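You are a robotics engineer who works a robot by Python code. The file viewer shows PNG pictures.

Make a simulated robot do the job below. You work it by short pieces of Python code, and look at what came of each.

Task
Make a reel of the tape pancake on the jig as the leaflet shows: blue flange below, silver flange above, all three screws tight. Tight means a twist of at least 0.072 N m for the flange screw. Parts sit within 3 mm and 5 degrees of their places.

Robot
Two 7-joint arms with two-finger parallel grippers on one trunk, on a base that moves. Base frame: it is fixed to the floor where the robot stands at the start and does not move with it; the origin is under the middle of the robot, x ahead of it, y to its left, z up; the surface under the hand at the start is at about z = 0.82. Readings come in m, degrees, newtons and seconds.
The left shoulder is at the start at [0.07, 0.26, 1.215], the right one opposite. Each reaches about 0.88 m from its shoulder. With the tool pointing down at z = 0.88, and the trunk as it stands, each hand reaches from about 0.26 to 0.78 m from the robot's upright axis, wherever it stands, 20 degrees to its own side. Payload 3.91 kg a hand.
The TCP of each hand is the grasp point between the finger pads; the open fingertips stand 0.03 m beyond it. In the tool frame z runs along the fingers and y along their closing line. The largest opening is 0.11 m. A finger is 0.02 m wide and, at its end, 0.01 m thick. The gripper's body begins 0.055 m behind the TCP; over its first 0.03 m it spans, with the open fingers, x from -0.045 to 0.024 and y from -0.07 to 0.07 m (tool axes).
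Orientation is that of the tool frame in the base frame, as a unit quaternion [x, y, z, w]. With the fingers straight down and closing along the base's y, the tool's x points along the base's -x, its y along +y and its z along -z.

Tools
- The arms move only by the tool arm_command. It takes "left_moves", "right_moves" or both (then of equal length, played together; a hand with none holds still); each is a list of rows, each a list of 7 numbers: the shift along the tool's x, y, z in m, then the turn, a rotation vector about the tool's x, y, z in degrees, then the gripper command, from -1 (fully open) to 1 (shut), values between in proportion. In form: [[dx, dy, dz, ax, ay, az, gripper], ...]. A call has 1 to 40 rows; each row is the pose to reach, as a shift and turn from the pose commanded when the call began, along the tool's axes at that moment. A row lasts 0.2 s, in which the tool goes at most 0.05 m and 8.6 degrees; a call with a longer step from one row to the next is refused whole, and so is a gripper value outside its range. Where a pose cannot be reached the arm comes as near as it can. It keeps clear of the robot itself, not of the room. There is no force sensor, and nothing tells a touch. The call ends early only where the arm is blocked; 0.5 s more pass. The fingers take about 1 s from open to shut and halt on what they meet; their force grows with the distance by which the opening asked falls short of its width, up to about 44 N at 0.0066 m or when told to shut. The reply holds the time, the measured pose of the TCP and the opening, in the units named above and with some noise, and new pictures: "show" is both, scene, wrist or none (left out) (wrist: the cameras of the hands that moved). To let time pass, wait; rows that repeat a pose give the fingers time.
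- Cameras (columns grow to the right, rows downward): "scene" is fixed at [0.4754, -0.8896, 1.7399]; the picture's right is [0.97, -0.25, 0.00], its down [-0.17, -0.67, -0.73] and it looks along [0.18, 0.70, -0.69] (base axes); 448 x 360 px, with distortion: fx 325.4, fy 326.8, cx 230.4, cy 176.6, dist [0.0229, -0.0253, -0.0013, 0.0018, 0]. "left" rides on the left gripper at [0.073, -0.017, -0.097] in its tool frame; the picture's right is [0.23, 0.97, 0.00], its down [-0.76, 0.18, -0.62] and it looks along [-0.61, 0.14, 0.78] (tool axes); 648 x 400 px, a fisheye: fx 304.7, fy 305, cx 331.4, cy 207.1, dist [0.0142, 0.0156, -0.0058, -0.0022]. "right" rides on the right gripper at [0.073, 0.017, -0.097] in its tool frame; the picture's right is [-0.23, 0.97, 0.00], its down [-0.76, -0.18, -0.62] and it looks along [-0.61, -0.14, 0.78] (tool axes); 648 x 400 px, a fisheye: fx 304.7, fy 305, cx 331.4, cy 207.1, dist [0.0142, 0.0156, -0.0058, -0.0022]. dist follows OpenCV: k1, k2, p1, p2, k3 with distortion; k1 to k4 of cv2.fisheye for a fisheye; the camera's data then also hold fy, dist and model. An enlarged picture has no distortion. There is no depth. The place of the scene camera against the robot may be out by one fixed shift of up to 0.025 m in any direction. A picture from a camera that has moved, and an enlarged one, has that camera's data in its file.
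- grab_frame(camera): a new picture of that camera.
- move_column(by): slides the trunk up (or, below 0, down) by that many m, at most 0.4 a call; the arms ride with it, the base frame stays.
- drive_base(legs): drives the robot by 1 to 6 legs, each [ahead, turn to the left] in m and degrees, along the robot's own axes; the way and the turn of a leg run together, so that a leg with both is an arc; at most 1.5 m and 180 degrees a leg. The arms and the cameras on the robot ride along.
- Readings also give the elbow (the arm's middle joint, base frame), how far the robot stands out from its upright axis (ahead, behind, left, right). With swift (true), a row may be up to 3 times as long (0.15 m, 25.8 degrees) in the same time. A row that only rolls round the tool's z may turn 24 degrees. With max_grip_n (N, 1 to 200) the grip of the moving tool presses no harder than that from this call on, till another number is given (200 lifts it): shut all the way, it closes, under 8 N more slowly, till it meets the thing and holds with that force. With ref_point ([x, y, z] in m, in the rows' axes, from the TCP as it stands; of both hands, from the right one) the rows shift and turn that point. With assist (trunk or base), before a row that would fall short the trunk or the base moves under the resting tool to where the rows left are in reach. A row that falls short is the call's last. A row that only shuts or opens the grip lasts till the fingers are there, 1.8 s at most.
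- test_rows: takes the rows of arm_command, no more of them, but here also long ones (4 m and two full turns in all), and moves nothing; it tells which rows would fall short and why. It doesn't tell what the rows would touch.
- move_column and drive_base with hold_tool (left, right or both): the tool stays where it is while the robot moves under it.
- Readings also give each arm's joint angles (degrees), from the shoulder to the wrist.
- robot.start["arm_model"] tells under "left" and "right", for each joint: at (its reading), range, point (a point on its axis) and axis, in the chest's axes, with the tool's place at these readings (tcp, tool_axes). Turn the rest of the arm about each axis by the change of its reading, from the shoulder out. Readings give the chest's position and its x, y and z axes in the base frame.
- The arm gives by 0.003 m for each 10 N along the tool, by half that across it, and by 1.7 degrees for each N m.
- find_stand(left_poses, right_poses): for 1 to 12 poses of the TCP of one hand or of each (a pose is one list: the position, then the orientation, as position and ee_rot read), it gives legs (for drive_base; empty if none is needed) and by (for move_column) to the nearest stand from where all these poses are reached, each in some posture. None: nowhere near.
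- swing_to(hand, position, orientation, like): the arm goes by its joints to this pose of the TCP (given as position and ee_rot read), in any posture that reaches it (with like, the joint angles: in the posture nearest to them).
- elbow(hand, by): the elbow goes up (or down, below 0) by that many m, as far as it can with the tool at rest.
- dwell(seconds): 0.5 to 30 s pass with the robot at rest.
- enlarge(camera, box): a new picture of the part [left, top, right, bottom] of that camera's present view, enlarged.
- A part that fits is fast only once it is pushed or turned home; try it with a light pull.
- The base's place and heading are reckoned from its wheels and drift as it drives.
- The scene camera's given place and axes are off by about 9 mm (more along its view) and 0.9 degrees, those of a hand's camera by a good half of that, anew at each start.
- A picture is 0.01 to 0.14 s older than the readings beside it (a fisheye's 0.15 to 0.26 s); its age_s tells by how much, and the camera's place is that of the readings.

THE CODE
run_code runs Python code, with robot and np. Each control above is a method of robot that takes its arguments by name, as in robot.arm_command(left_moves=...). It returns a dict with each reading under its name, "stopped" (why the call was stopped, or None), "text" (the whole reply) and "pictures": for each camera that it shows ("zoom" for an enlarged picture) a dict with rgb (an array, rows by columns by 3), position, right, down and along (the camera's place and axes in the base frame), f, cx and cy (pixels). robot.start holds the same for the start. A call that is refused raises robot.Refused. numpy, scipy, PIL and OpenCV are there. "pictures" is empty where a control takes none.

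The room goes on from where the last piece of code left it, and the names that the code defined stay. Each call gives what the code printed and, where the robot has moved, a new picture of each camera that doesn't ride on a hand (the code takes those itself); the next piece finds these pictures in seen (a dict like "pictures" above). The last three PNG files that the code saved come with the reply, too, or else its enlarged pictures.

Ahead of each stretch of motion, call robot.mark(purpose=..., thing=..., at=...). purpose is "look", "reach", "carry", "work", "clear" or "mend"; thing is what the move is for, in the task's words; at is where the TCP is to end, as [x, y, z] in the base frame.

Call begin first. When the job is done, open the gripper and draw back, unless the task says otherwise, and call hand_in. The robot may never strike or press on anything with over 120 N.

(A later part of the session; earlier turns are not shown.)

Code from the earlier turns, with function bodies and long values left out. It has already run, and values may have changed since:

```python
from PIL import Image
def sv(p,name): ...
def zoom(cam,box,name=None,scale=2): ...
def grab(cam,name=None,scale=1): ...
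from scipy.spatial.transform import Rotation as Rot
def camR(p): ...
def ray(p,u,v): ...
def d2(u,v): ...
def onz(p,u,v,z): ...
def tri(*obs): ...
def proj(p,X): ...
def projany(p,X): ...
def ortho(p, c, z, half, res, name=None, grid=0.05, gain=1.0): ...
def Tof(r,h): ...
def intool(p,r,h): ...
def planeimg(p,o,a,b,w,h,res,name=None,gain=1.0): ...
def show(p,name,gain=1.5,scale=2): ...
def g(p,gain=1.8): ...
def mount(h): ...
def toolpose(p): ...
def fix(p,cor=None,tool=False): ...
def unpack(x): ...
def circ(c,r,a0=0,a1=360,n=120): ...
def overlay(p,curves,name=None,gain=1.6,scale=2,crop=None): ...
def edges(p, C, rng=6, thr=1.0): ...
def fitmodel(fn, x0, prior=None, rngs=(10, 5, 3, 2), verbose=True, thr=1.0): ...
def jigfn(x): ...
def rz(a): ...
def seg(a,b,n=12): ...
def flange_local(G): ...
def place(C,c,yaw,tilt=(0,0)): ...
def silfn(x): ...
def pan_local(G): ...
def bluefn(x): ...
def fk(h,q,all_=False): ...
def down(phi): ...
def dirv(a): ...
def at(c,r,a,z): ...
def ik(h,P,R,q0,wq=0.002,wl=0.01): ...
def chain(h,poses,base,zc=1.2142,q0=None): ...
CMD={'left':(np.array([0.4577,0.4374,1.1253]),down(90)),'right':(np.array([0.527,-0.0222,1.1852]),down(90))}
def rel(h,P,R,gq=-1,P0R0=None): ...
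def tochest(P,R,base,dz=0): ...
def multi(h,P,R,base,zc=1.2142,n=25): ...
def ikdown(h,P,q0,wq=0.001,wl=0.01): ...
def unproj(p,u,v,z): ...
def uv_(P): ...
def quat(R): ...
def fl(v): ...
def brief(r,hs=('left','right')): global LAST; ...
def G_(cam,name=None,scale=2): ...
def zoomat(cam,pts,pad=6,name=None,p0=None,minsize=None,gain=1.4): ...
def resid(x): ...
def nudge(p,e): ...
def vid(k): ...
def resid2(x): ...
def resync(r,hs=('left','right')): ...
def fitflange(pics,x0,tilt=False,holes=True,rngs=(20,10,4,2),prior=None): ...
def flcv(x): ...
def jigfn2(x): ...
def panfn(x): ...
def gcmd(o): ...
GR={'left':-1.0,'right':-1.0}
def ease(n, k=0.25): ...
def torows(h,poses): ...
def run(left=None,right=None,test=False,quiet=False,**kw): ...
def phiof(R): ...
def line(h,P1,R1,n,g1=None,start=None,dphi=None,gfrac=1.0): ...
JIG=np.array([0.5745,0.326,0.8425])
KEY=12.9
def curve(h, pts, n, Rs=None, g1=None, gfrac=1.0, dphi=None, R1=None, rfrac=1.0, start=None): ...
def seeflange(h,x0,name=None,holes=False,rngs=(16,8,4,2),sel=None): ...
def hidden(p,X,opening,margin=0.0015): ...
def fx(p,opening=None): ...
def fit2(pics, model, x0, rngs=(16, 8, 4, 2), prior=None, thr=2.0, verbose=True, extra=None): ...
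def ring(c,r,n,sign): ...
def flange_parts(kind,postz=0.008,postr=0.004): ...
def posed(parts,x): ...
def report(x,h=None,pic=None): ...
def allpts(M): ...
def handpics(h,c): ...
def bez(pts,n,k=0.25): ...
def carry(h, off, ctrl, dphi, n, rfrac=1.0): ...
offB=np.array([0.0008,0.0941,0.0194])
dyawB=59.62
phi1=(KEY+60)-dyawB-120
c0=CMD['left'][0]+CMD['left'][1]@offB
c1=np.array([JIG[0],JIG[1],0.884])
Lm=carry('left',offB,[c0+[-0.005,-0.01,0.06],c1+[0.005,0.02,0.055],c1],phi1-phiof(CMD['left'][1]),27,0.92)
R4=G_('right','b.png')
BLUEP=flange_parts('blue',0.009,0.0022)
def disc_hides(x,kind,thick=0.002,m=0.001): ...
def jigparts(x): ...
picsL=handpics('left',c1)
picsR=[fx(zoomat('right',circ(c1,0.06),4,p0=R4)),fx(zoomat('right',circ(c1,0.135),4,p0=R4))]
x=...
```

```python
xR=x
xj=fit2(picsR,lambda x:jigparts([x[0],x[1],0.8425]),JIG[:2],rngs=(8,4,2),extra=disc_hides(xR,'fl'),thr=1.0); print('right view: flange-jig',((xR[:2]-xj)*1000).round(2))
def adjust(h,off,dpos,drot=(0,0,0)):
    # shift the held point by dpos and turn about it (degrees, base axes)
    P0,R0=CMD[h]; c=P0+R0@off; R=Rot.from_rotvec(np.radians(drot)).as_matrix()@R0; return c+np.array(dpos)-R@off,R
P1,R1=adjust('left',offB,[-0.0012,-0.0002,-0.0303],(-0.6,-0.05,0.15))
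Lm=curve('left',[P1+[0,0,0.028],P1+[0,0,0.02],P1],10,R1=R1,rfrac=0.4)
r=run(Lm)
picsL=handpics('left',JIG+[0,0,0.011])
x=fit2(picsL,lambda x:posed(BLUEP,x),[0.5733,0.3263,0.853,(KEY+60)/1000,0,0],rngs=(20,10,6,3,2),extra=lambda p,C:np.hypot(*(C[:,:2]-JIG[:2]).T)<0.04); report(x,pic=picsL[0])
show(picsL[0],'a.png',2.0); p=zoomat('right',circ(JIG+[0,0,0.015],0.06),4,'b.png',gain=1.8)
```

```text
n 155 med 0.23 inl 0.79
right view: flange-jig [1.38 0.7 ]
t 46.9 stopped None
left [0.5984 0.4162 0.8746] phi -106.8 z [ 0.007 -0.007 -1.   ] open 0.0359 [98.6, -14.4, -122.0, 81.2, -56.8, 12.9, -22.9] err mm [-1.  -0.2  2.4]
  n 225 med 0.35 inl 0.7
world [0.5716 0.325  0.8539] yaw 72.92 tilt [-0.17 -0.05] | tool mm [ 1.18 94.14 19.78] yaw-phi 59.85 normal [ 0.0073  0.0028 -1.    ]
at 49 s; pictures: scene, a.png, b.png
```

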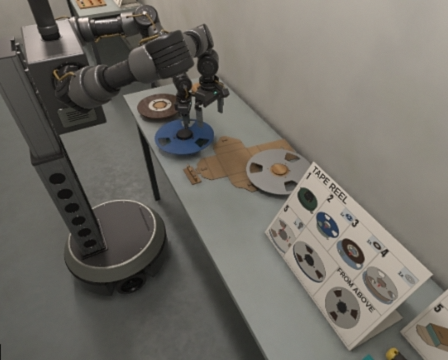

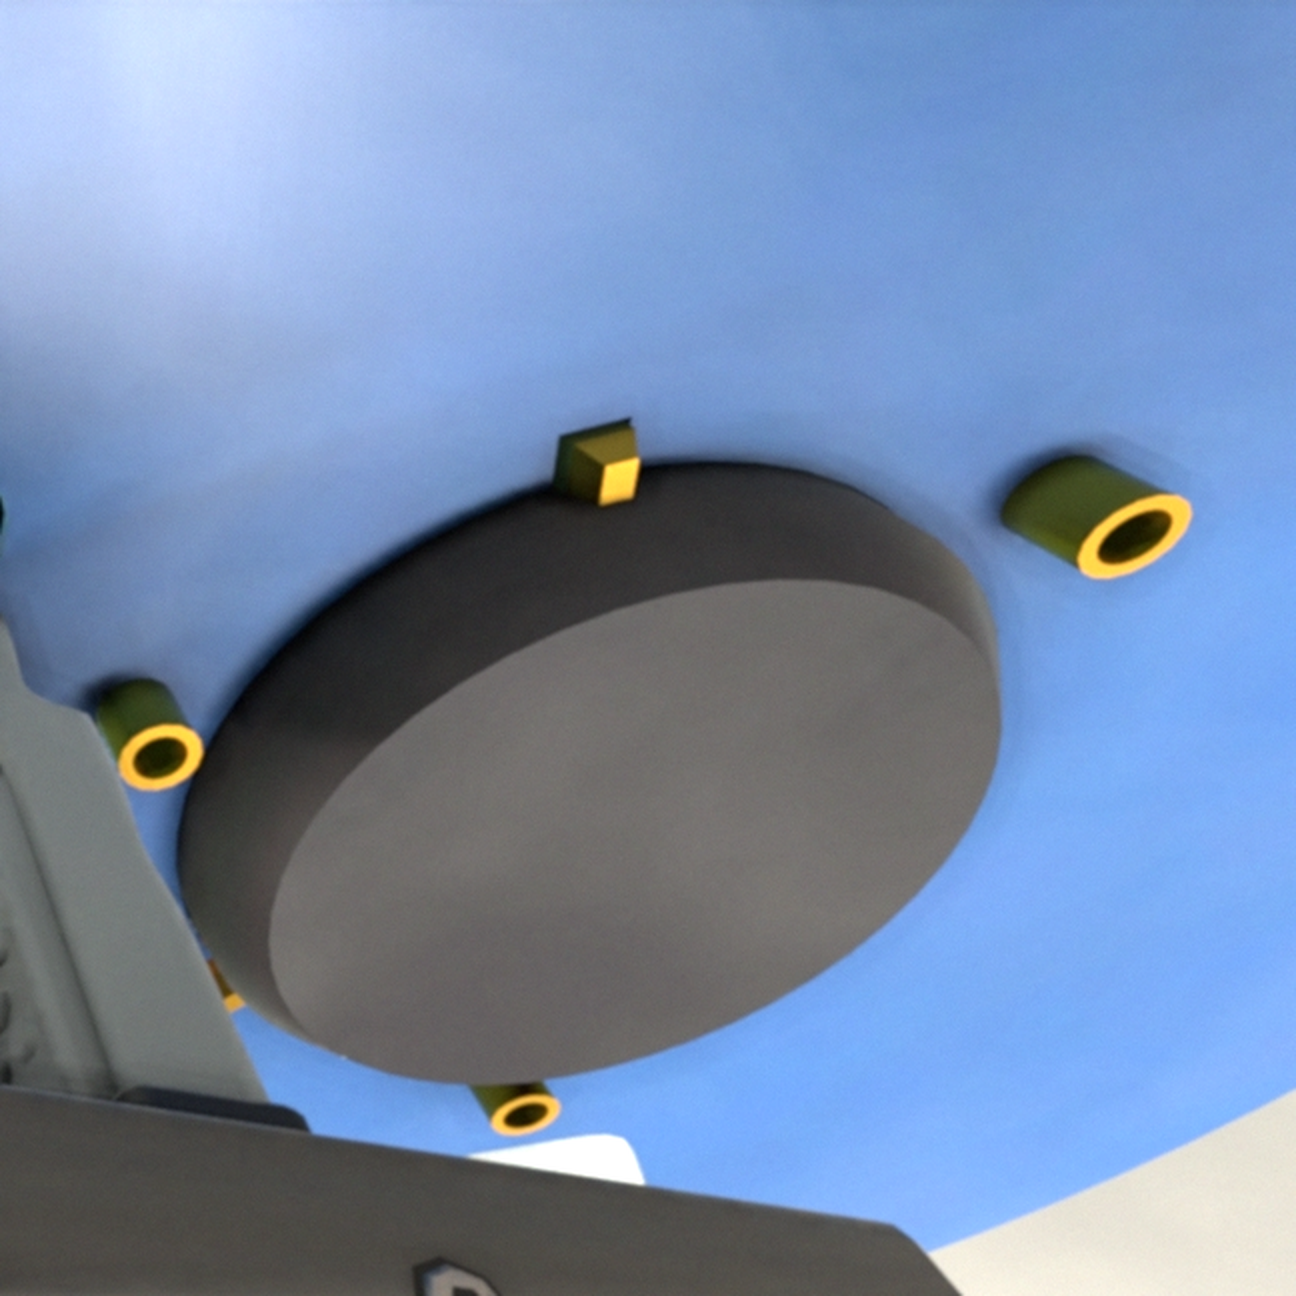

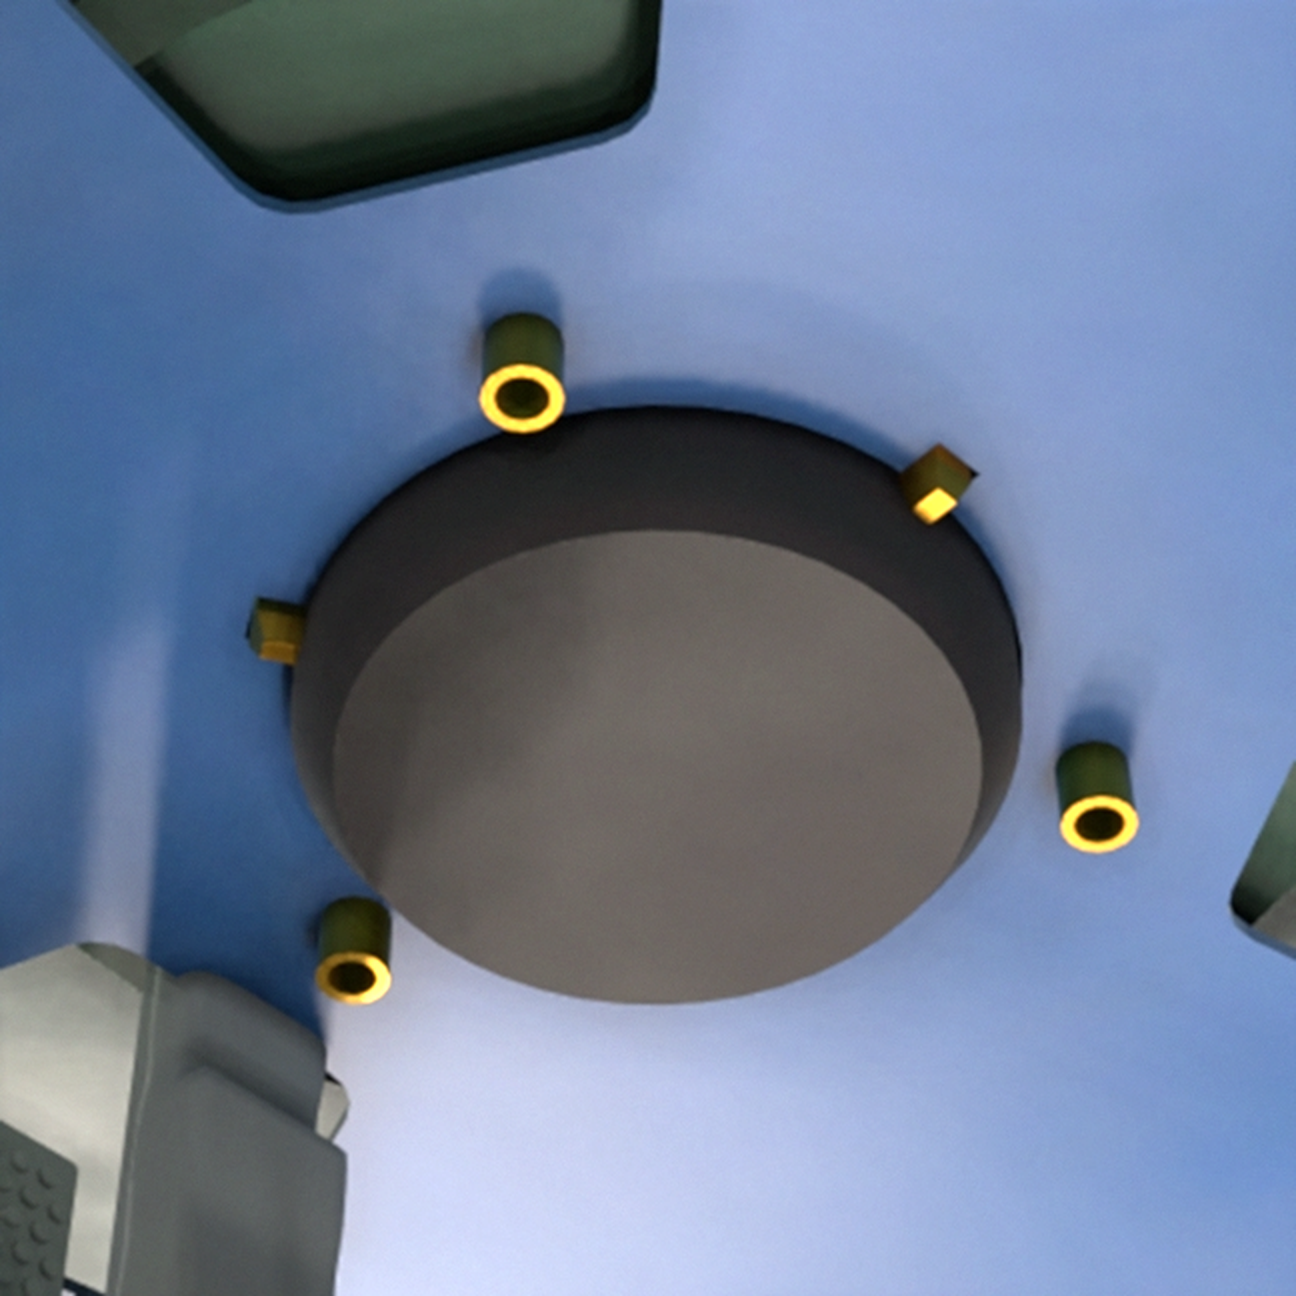

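```python
P,R=CMD['left']
robot.mark(purpose='clear',thing='blue flange',at=fl(P+[0,0,0.05]))
Lm=[(P,R,gcmd(0.022))]
Lm+=line('left',P+[0,0,0.05],R,5,start=Lm[-1])
r=run(Lm)
picsL=handpics('left',JIG+[0,0,0.005])
nearsp=lambda p,C:np.hypot(*(C[:,:2]-JIG[:2]).T)<0.04
for pics in(picsL,[fx(zoomat('right',circ(JIG,0.06),4)),fx(zoomat('right',circ(JIG,0.135),4))]):
    x=fit2(pics,lambda x:posed(BLUEP,x),[0.5725,0.326,0.8445,(KEY+60)/1000,0,0],rngs=(20,10,6,3,2),extra=nearsp); report(x)
    xj=fit2(pics[:1],lambda x:jigparts(x)[:1],JIG,rngs=(16,8,4,2),thr=1.0); print('jig',xj)
    Image.fromarray(np.hstack([overlay(p,[allpts(posed(BLUEP,x)),allpts(jigparts(xj)[:1])],scale=1,gain=1.8) for p in pics[:2]])).save('a.png' if pics is picsL else 'b.png')
```

```text
t 51.1 stopped None
left [0.5995 0.4163 0.9226] phi -106.8 z [ 0.002 -0.012 -1.   ] open 0.0219 [103.8, -12.7, -117.9, 84.5, -59.4, 16.3, -21.6] err mm [ 0.1 -0.1  0.4]
  n 440 med 0.4 inl 0.7
world [0.5716 0.3258 0.8443] yaw 72.72 tilt [0.62 0.2 ]
  n 139 med 0.17 inl 0.94
jig [0.5713 0.3253 0.8411]
  n 391 med 0.27 inl 0.87
world [0.5733 0.3271 0.8447] yaw 73.15 tilt [0.13 0.16]
  n 144 med 0.1 inl 0.96
jig [0.5728 0.3269 0.8423]
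at 51 s; pictures: scene, a.png, b.png
```

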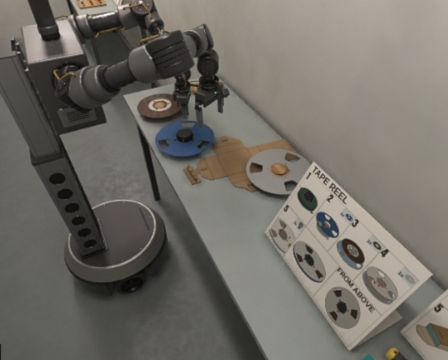

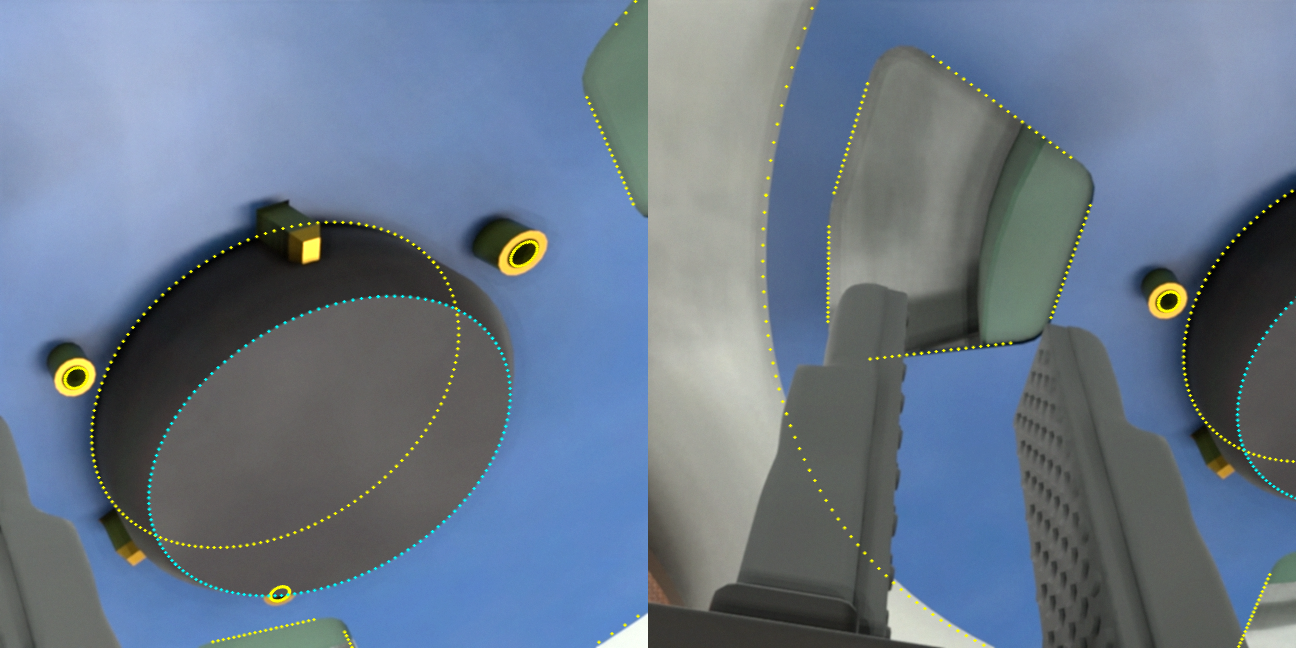

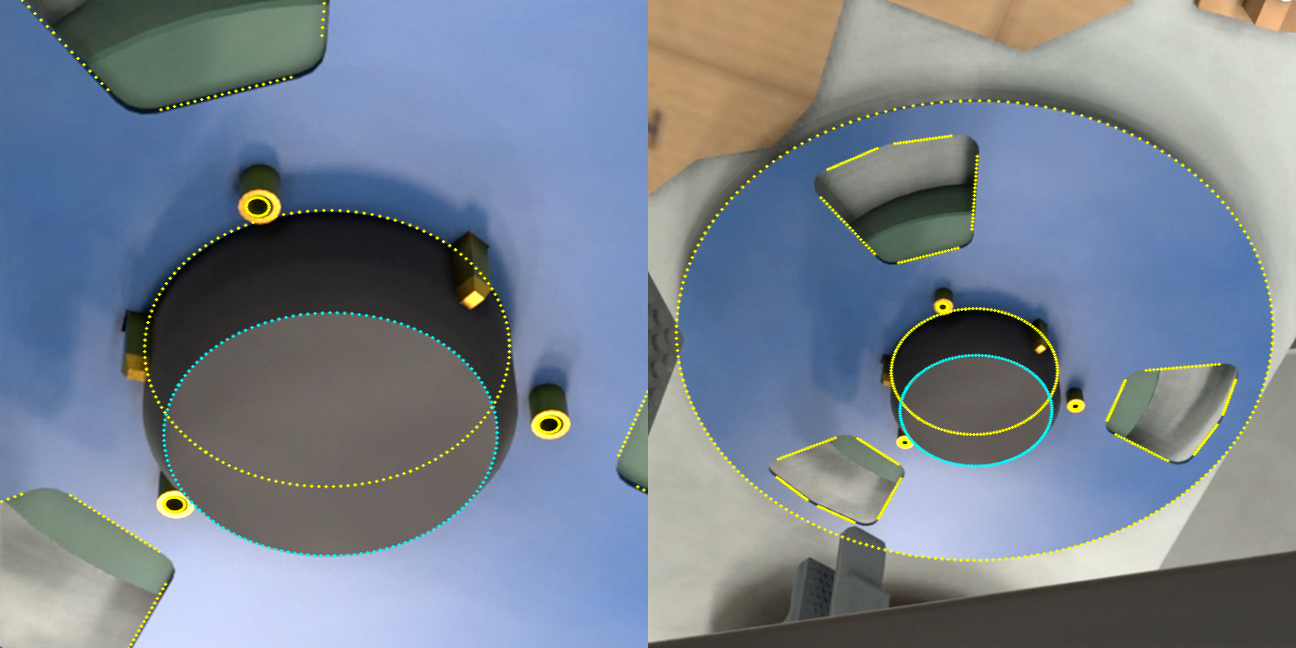

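```python
JIG=np.array([0.5725,0.3263,0.842]); KEY=12.9
PAN=np.array([0.4915,0.6135,0.8545]); al=128.0
TL=at(PAN,0.1245+0.008,al,0.872); TR=at(PAN,0.1106+0.009,al-180,0.872)
PL=CMD['left'][0]; PR=CMD['right'][0]
Lm=curve('left',[PL+[-0.03,0.08,0.02],TL+[0,0,0.075],TL+[0,0,0.06],TL],17,R1=down(al-180),rfrac=0.8,g1=1.0,gfrac=0.7)
Rm=curve('right',[PR+[-0.05,0.2,-0.04],TR+[0,0,0.13],TR+[0,0,0.08],TR],20,R1=down(al-270),rfrac=0.8)
Lm+= [Lm[-1]]*3
print(min(np.linalg.norm(a[0]-b[0]) for a,b in zip(Lm,Rm))); print(np.array([p[0] for p in Lm])[::2])
run(Lm,Rm,test=True)
```

```text
0.25210000000000005
[[0.5981 0.4197 0.923 ]
 [0.5858 0.4458 0.9278]
 [0.5583 0.4946 0.9336]
 [0.5256 0.5472 0.937 ]
 [0.4917 0.5991 0.9379]
 [0.457  0.6504 0.9351]
 [0.4228 0.6997 0.9216]
 [0.4101 0.7177 0.8866]
 [0.4099 0.7179 0.872 ]
 [0.4099 0.7179 0.872 ]]
every row is in reach
at 51 s; pictures: scene
```

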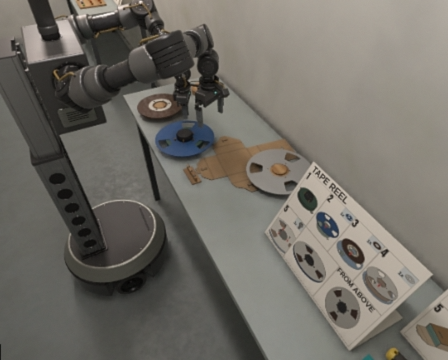

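```python
e=dirv(al)
Lm=curve('left',[PL+[-0.03,0.08,0.02],TL+[0,0,0.08]+0.02*e,TL+[0,0,0.06]+0.012*e,TL],22,R1=down(al-180),rfrac=0.7,g1=1.0,gfrac=0.7)
Rm=curve('right',[PR+[-0.05,0.2,-0.04],TR+[0,0,0.13],TR+[0,0,0.08],TR],22,R1=down(al-270),rfrac=0.8)
robot.mark(purpose='reach',thing='tape pancake',at=fl(TL))
r=run(Lm,Rm)
L5=G_('left','a.png');R5=G_('right','b.png')
def pan_parts(dt=0.0016):
    o=[ring((0,0,-dt),0.115,240,1),ring((0,0,0),0.05715,150,1),ring((0,0,0),0.0379,150,-1)]
    return o+[ring(rz(120*k)@[0.0475,0,0],0.00465,40,-1) for k in range(3)]
PANP=pan_parts()
def panpics(c):
    p0=G_('left'); q0=G_('right'); t,R=toolpose(q0); tl,Rl=toolpose(p0)
    return [fx(zoomat('left',circ(c,0.06),4,p0=p0)),fx(zoomat('left',np.vstack([tl+Rl@[0,0.02,0.02]+0.045*dirv(a) for a in range(0,360,45)]),4,p0=p0)),fx(p0)],[fx(zoomat('right',np.vstack([t+R@[a,b,0.02] for a in(-0.06,0.015) for b in(-0.06,0.06)]),4,p0=q0)),fx(q0)]
pL,pR=panpics(PAN)
x=fit2(pL,lambda x:posed(PANP,x),[*PAN,0.0029,0,0],rngs=(20,10,6,3,2)); report(x,pic=pL[0])
xr=fit2(pR,lambda y:posed(PANP,np.r_[y,x[3:]]),x[:3],rngs=(20,10,6,3,2)); report(np.r_[xr,x[3:]],pic=pR[0])
Image.fromarray(np.hstack([overlay(p,[allpts(posed(PANP,y))],scale=1) for p,y in((pL[0],x),(pL[1],x),(pR[0],np.r_[xr,x[3:]]))])).save('c.png')
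```

```text
t 55.9 stopped None
left [0.4096 0.7191 0.8707] phi -52.2 z [ 0.001  0.003 -1.   ] open 0.0 [97.9, 39.7, -123.8, 133.7, -64.4, -14.7, 23.4] err mm [-0.3  1.2 -1.3]
right [0.5661 0.519  0.8711] phi -141.6 z [-0.002  0.001 -1.   ] open 0.1098 [97.0, -10.3, -118.7, 86.0, -60.4, 9.0, 71.7] err mm [ 1.  -0.3 -0.9]
  n 397 med 0.22 inl 0.85
world [0.4913 0.612  0.8538] yaw 3.12 tilt [-0.22  0.14] | tool mm [ -0.66 133.21  17.03] yaw-phi 55.32 normal [ 0.0042 -0.0002 -1.    ]
Traceback (most recent call last):
  File "code40", line 17, in <module>
    xr=fit2(pR,lambda y:posed(PANP,np.r_[y,x[3:]]),x[:3],rngs=(20,10,6,3,2)); report(np.r_[xr,x[3:]],pic=pR[0])
  File "code33", line 36, in fit2
    s=least_squares(f,x,loss='cauchy',f_scale=max(0.4,rng/6),x_scale=0.001); x=s.x
  File "code33", line 35, in f
    return np.concatenate(o)
           ~~~~~~~~~~~~~~^^^
ValueError: need at least one array to concatenate
at 56 s; pictures: scene, a.png, b.png
```

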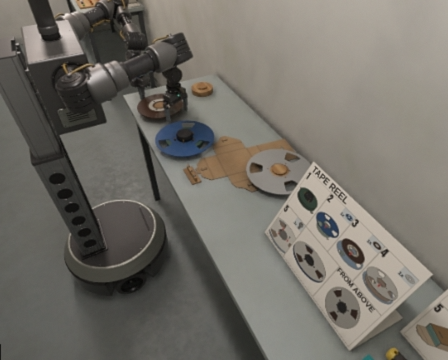

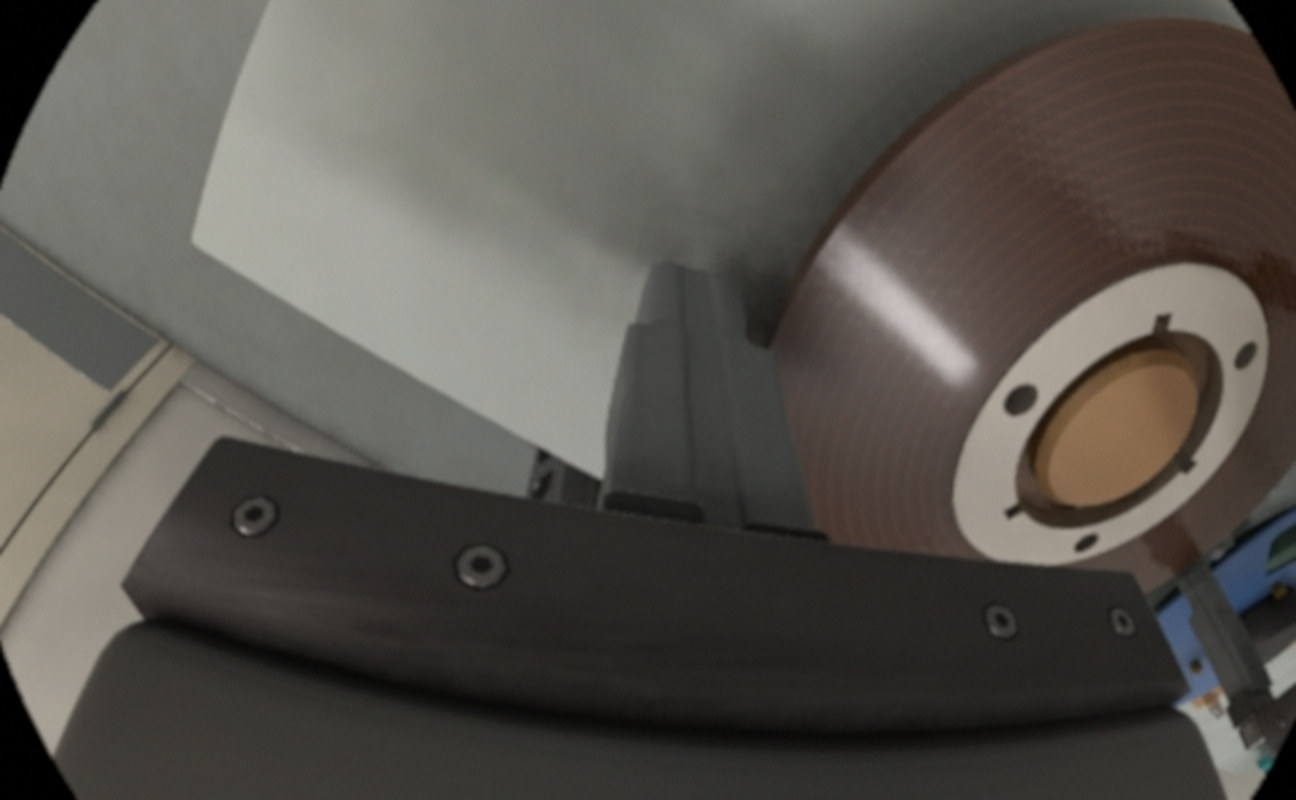

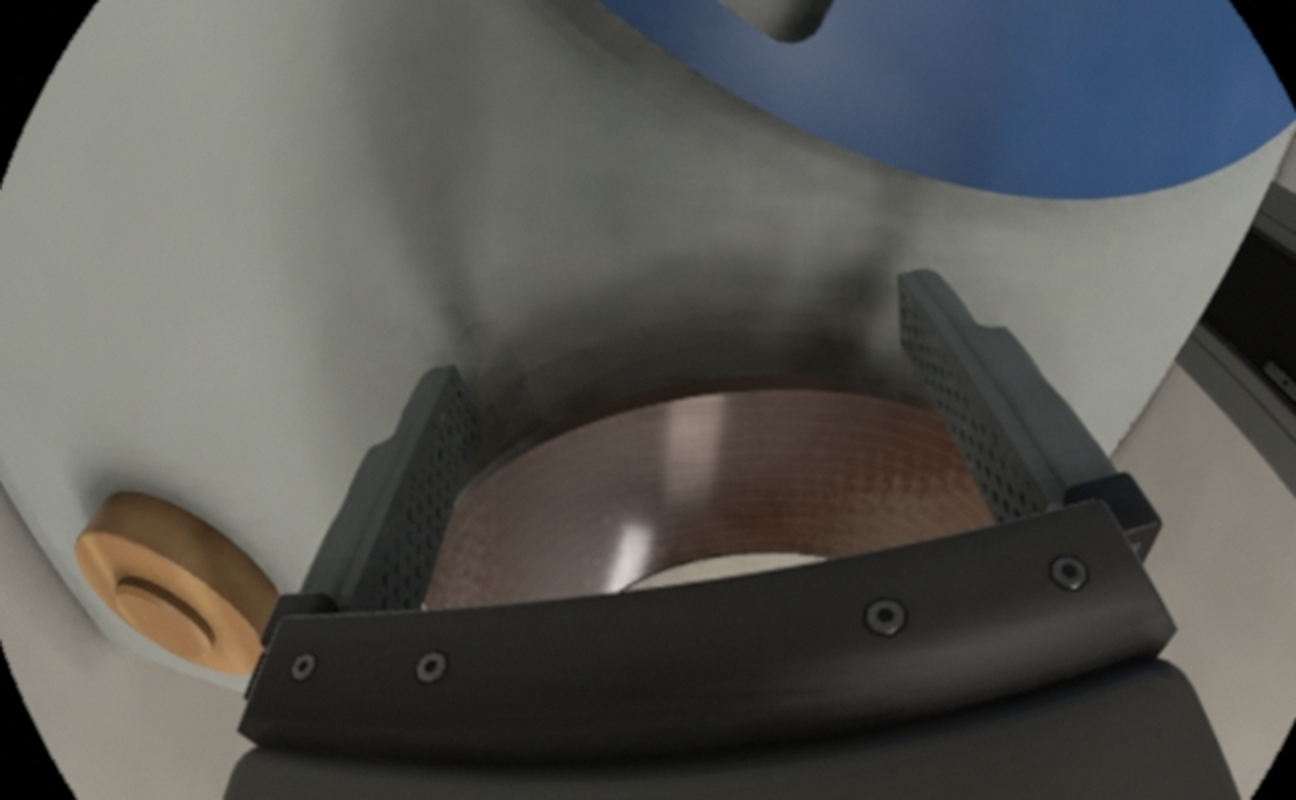

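```python
PANR=[(C,None) for C,N in PANP[:2]]
def rightfit(pR,x):
    xr=fit2(pR[:1],lambda y:posed(PANR,np.r_[y[:2],x[2:]]),x[:2],rngs=(8,5,3,2)); xr=np.r_[xr,x[2:]]; report(xr,pic=pR[0]); return xr
xr=rightfit(pR,x)
robot.mark(purpose='reach',thing='tape pancake',at=fl(TL-0.0125*e))
r=run(line('left',TL-0.0125*e,CMD['left'][1],6),line('right',TR+0.012*e,CMD['right'][1],6))
pL,pR=panpics(PAN)
x=fit2(pL,lambda x:posed(PANP,x),x,rngs=(20,10,6,3,2)); report(x,pic=pL[0]); xr=rightfit(pR,x)
print('hand distance',np.linalg.norm(pL[0]['tool'][0]-pR[0]['tool'][0]),'commanded',np.linalg.norm(CMD['left'][0]-CMD['right'][0]))
Image.fromarray(np.hstack([overlay(p,[allpts(posed(PANP,y))],scale=1,gain=2) for p,y in((pL[0],x),(pL[1],x),(pR[0],xr))])).save('c.png')
```

```text
n 34 med 0.48 inl 0.71
world [0.4926 0.6109 0.8538] yaw 3.12 tilt [-0.22  0.14] | tool mm [-117.76    0.23   19.02] yaw-phi 24.65 normal [-0.005  -0.0017 -1.    ]
t 57.4 stopped None
left [0.417  0.7096 0.8719] phi -52.1 z [-0.004  0.005 -1.   ] open 0.0 [97.7, 37.6, -123.1, 132.8, -64.8, -13.8, 24.9] err mm [-0.6  1.5 -0.1]
right [0.5603 0.5273 0.8724] phi -142.1 z [ 0.006 -0.005 -1.   ] open 0.1098 [96.9, -11.8, -118.4, 85.0, -61.2, 9.1, 72.6] err mm [ 2.6 -1.4  0.4]
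  n 403 med 0.2 inl 0.82
world [0.492  0.6134 0.8538] yaw 3.15 tilt [-0.12  0.16] | tool mm [  0.13 123.68  16.51] yaw-phi 55.41 normal [ 0.0025 -0.0057 -1.    ]
  n 62 med 0.31 inl 0.95
world [0.4928 0.6156 0.8538] yaw 3.15 tilt [-0.12  0.16] | tool mm [-112.38   -0.41   17.57] yaw-phi 25.09 normal [ 0.0074 -0.003  -1.    ]
hand distance 0.2346143104916744 commanded 0.22760000000000014
at 57 s; pictures: scene, c.png
```

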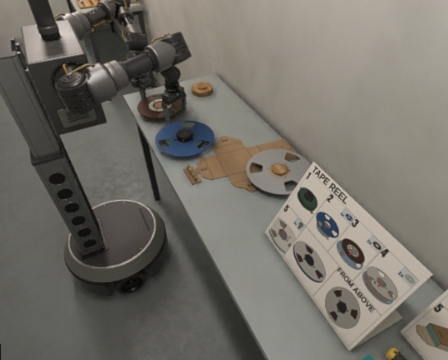

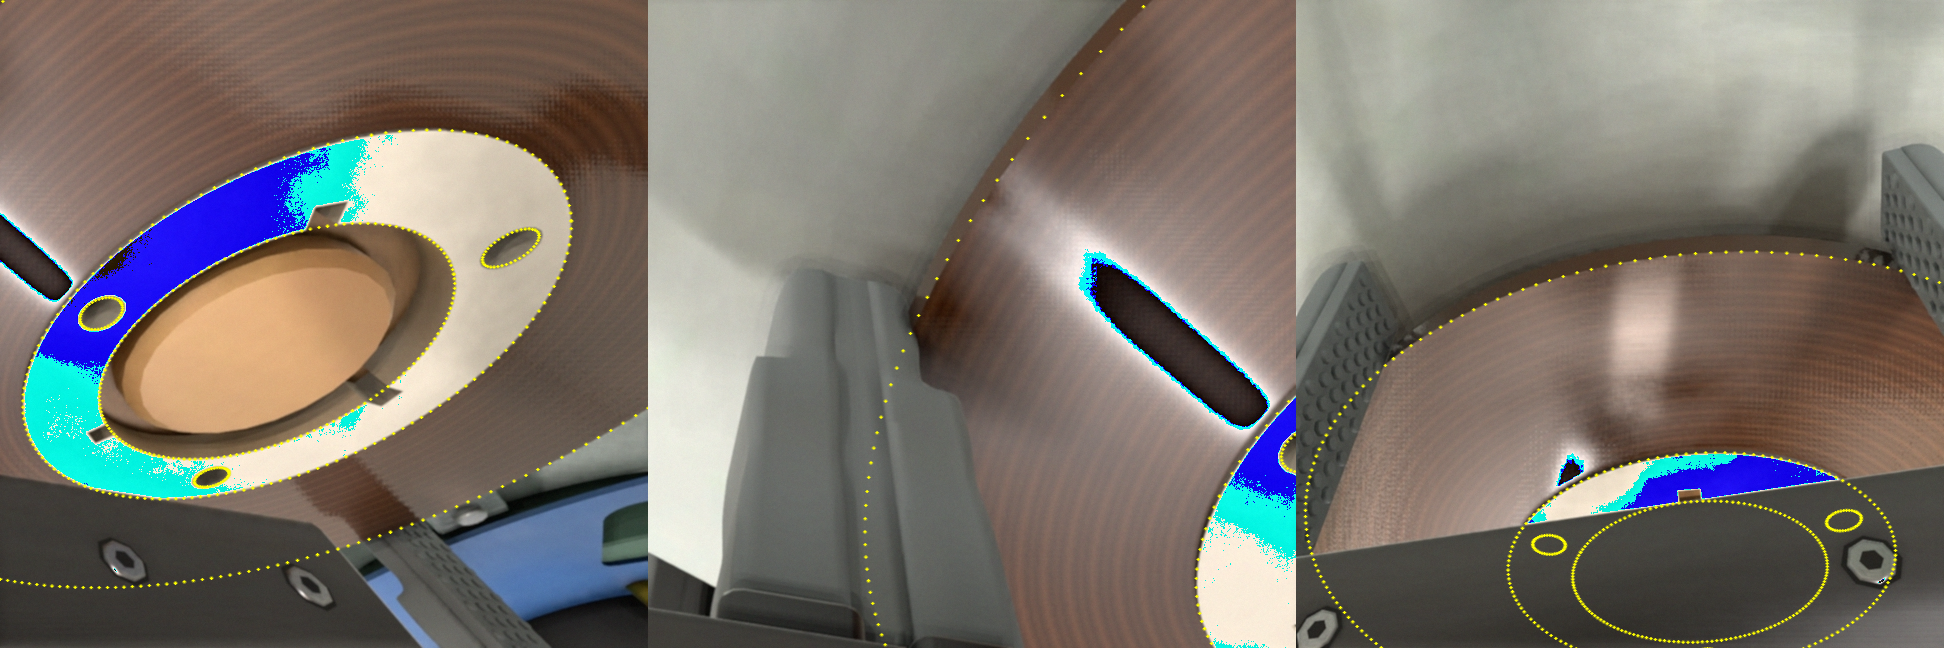

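```python
def g(p,gain=1.8): return np.clip(np.asarray(p['rgb'],float)*gain,0,255).astype(np.uint8)
def both(c0,ctrl,dphi,n,rfrac=1.0,drot=None):
    cs=bez([c0]+ctrl,n); m=int(round(n*rfrac)); sr=np.r_[ease(m),np.ones(n-m)]; out=[]
    rv=np.radians([0,0,dphi] if drot is None else drot)
    for h in('left','right'):
        P0,R0=CMD[h]; out.append([(c+Rot.from_rotvec(rv*s).as_matrix()@(P0-c0),Rot.from_rotvec(rv*s).as_matrix()@R0,GR[h]) for c,s in zip(cs,sr)])
    return out
cP=x[:3].copy(); yawP=x[3]*1000
robot.mark(purpose='carry',thing='tape pancake',at=fl(at(JIG,0.1237,78,0.875)))
r=run(*both(cP,[cP+[0,0,0.018]],0,6)); cP=cP+[0,0,0.018]
pL,pR=panpics(cP)
x=fit2(pL,lambda x:posed(PANP,x),np.r_[cP,x[3:]],rngs=(30,20,10,6,3,2)); report(x,pic=pL[0]); xr=rightfit(pR,x)
print('hand distance',np.linalg.norm(pL[0]['tool'][0]-pR[0]['tool'][0]),'commanded',np.linalg.norm(CMD['left'][0]-CMD['right'][0]))
Image.fromarray(np.hstack([overlay(p,[allpts(posed(PANP,y))],scale=1,gain=1.6) for p,y in((pL[0],x),(pL[1],x),(pR[0],xr))])).save('c.png')
```

```text
t 59.1 stopped None
left [0.4168 0.7095 0.8887] phi -52.1 z [-0.006  0.006 -1.   ] open 0.0 [100.5, 37.8, -122.1, 134.6, -66.0, -11.1, 26.6] err mm [-0.8  1.4 -1.3]
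right [0.5615 0.5263 0.8884] phi -141.8 z [ 0.003 -0.008 -1.   ] open 0.1098 [99.6, -11.6, -117.9, 86.5, -61.4, 11.1, 73.7] err mm [ 3.8 -2.4 -1.6]
  n 398 med 0.19 inl 0.87
world [0.4919 0.6127 0.8709] yaw 3.43 tilt [-0.31  0.1 ] | tool mm [  0.36 123.56  15.93] yaw-phi 55.55 normal [ 0.0024 -0.0113 -0.9999]
  n 25 med 0.74 inl 0.48
world [0.4903 0.6122 0.8709] yaw 3.43 tilt [-0.31  0.1 ] | tool mm [-110.68    4.05   17.32] yaw-phi 25.36 normal [ 0.0064 -0.0018 -1.    ]
hand distance 0.23333666382628537 commanded 0.22760000000000014
at 59 s; pictures: scene, c.png
```

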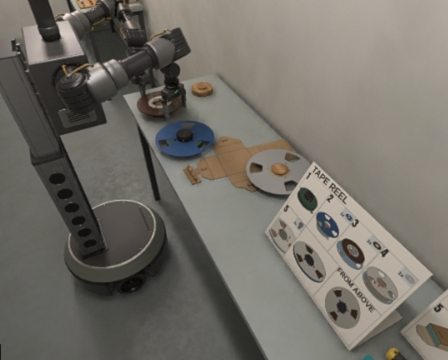

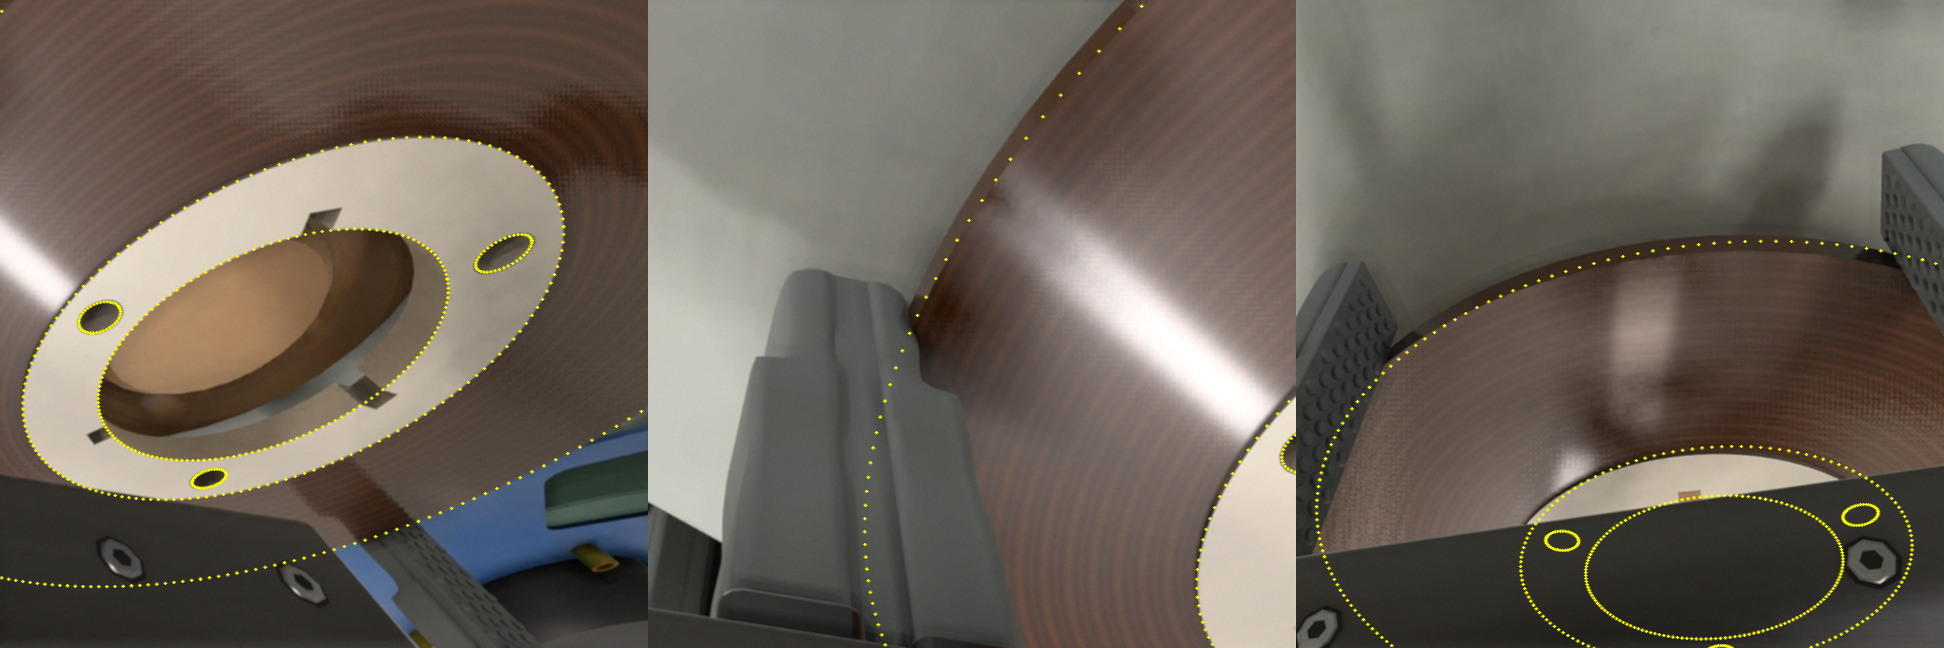

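```python
cP=x[:3].copy(); c1=np.array([JIG[0],JIG[1],0.891]); dphi=(KEY+60-120)-3.3
Lm,Rm=both(cP,[cP+[0,0,0.055],c1+[-0.003,0.01,0.04],c1],dphi,26,0.92)
print(np.array([p[0] for p in Rm])[::2])
run(Lm,Rm,test=True)
```

```text
[[0.5574 0.5284 0.8913]
 [0.5556 0.5227 0.9005]
 [0.5542 0.5035 0.9125]
 [0.5531 0.4716 0.9227]
 [0.5522 0.4366 0.9294]
 [0.5511 0.402  0.9334]
 [0.5498 0.3683 0.9357]
 [0.5483 0.3355 0.9363]
 [0.5467 0.3038 0.9353]
 [0.5455 0.2731 0.9322]
 [0.5466 0.2459 0.9263]
 [0.5482 0.2288 0.9186]
 [0.5496 0.2224 0.9113]]
every row is in reach
at 59 s; pictures: scene
```

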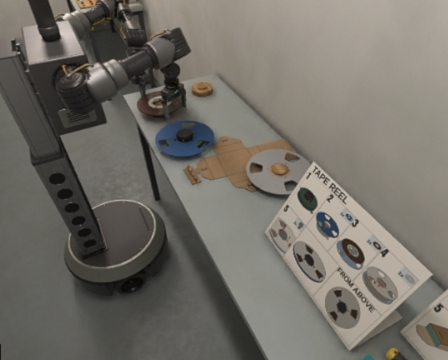

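```python
Lm,Rm=both(cP,[cP+[0,0,0.055],c1+[-0.003,0.01,0.04],c1],dphi,34,0.94)
r=run(Lm,Rm)
pL,pR=panpics(c1)
x=fit2(pL,lambda x:posed(PANP,x),np.r_[c1,(KEY-60)/1000,0,0],rngs=(40,20,10,6,3,2)); report(x,pic=pL[0])
xj=fit2(pL[:1],lambda y:jigparts([y[0],y[1],0.8415])[:1],JIG[:2],rngs=(16,8,4,2),extra=disc_hides(x,'pan',0.0095),thr=1.0); print('jig',xj,'pan-jig',((x[:2]-xj)*1000).round(2))
print('hand distance',np.linalg.norm(pL[0]['tool'][0]-pR[0]['tool'][0]))
overlay(pL[0],[allpts(posed(PANP,x)),allpts(jigparts([*xj,0.8415])[:1])],'a.png'); show(pL[2],'b.png'); show(pR[1],'c.png')
```

```text
t 66.2 stopped None
left [0.6007 0.4468 0.9096] phi -102.4 z [-0.001  0.008 -1.   ] open 0.0 [100.8, -8.8, -116.5, 85.6, -63.1, 12.7, -20.7] err mm [ 2.1  2.5 -0.5]
right [0.5495 0.2197 0.9088] phi 167.8 z [-0.005 -0.009 -1.   ] open 0.1098 [102.5, 35.1, -120.0, 132.1, -66.6, -6.7, 118.2] err mm [-0.3 -2.3 -1.3]
  n 432 med 0.21 inl 0.87
world [0.572  0.3258 0.8866] yaw -47.19 tilt [1.51 0.27] | tool mm [  0.18 123.81  19.94] yaw-phi 55.21 normal [ 0.0082  0.0168 -0.9998]
  n 65 med 0.4 inl 0.69
jig [0.5749 0.3291] pan-jig [-2.81 -3.37]
hand distance 0.23295348706551228
at 66 s; pictures: scene, a.png, b.png, c.png
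```

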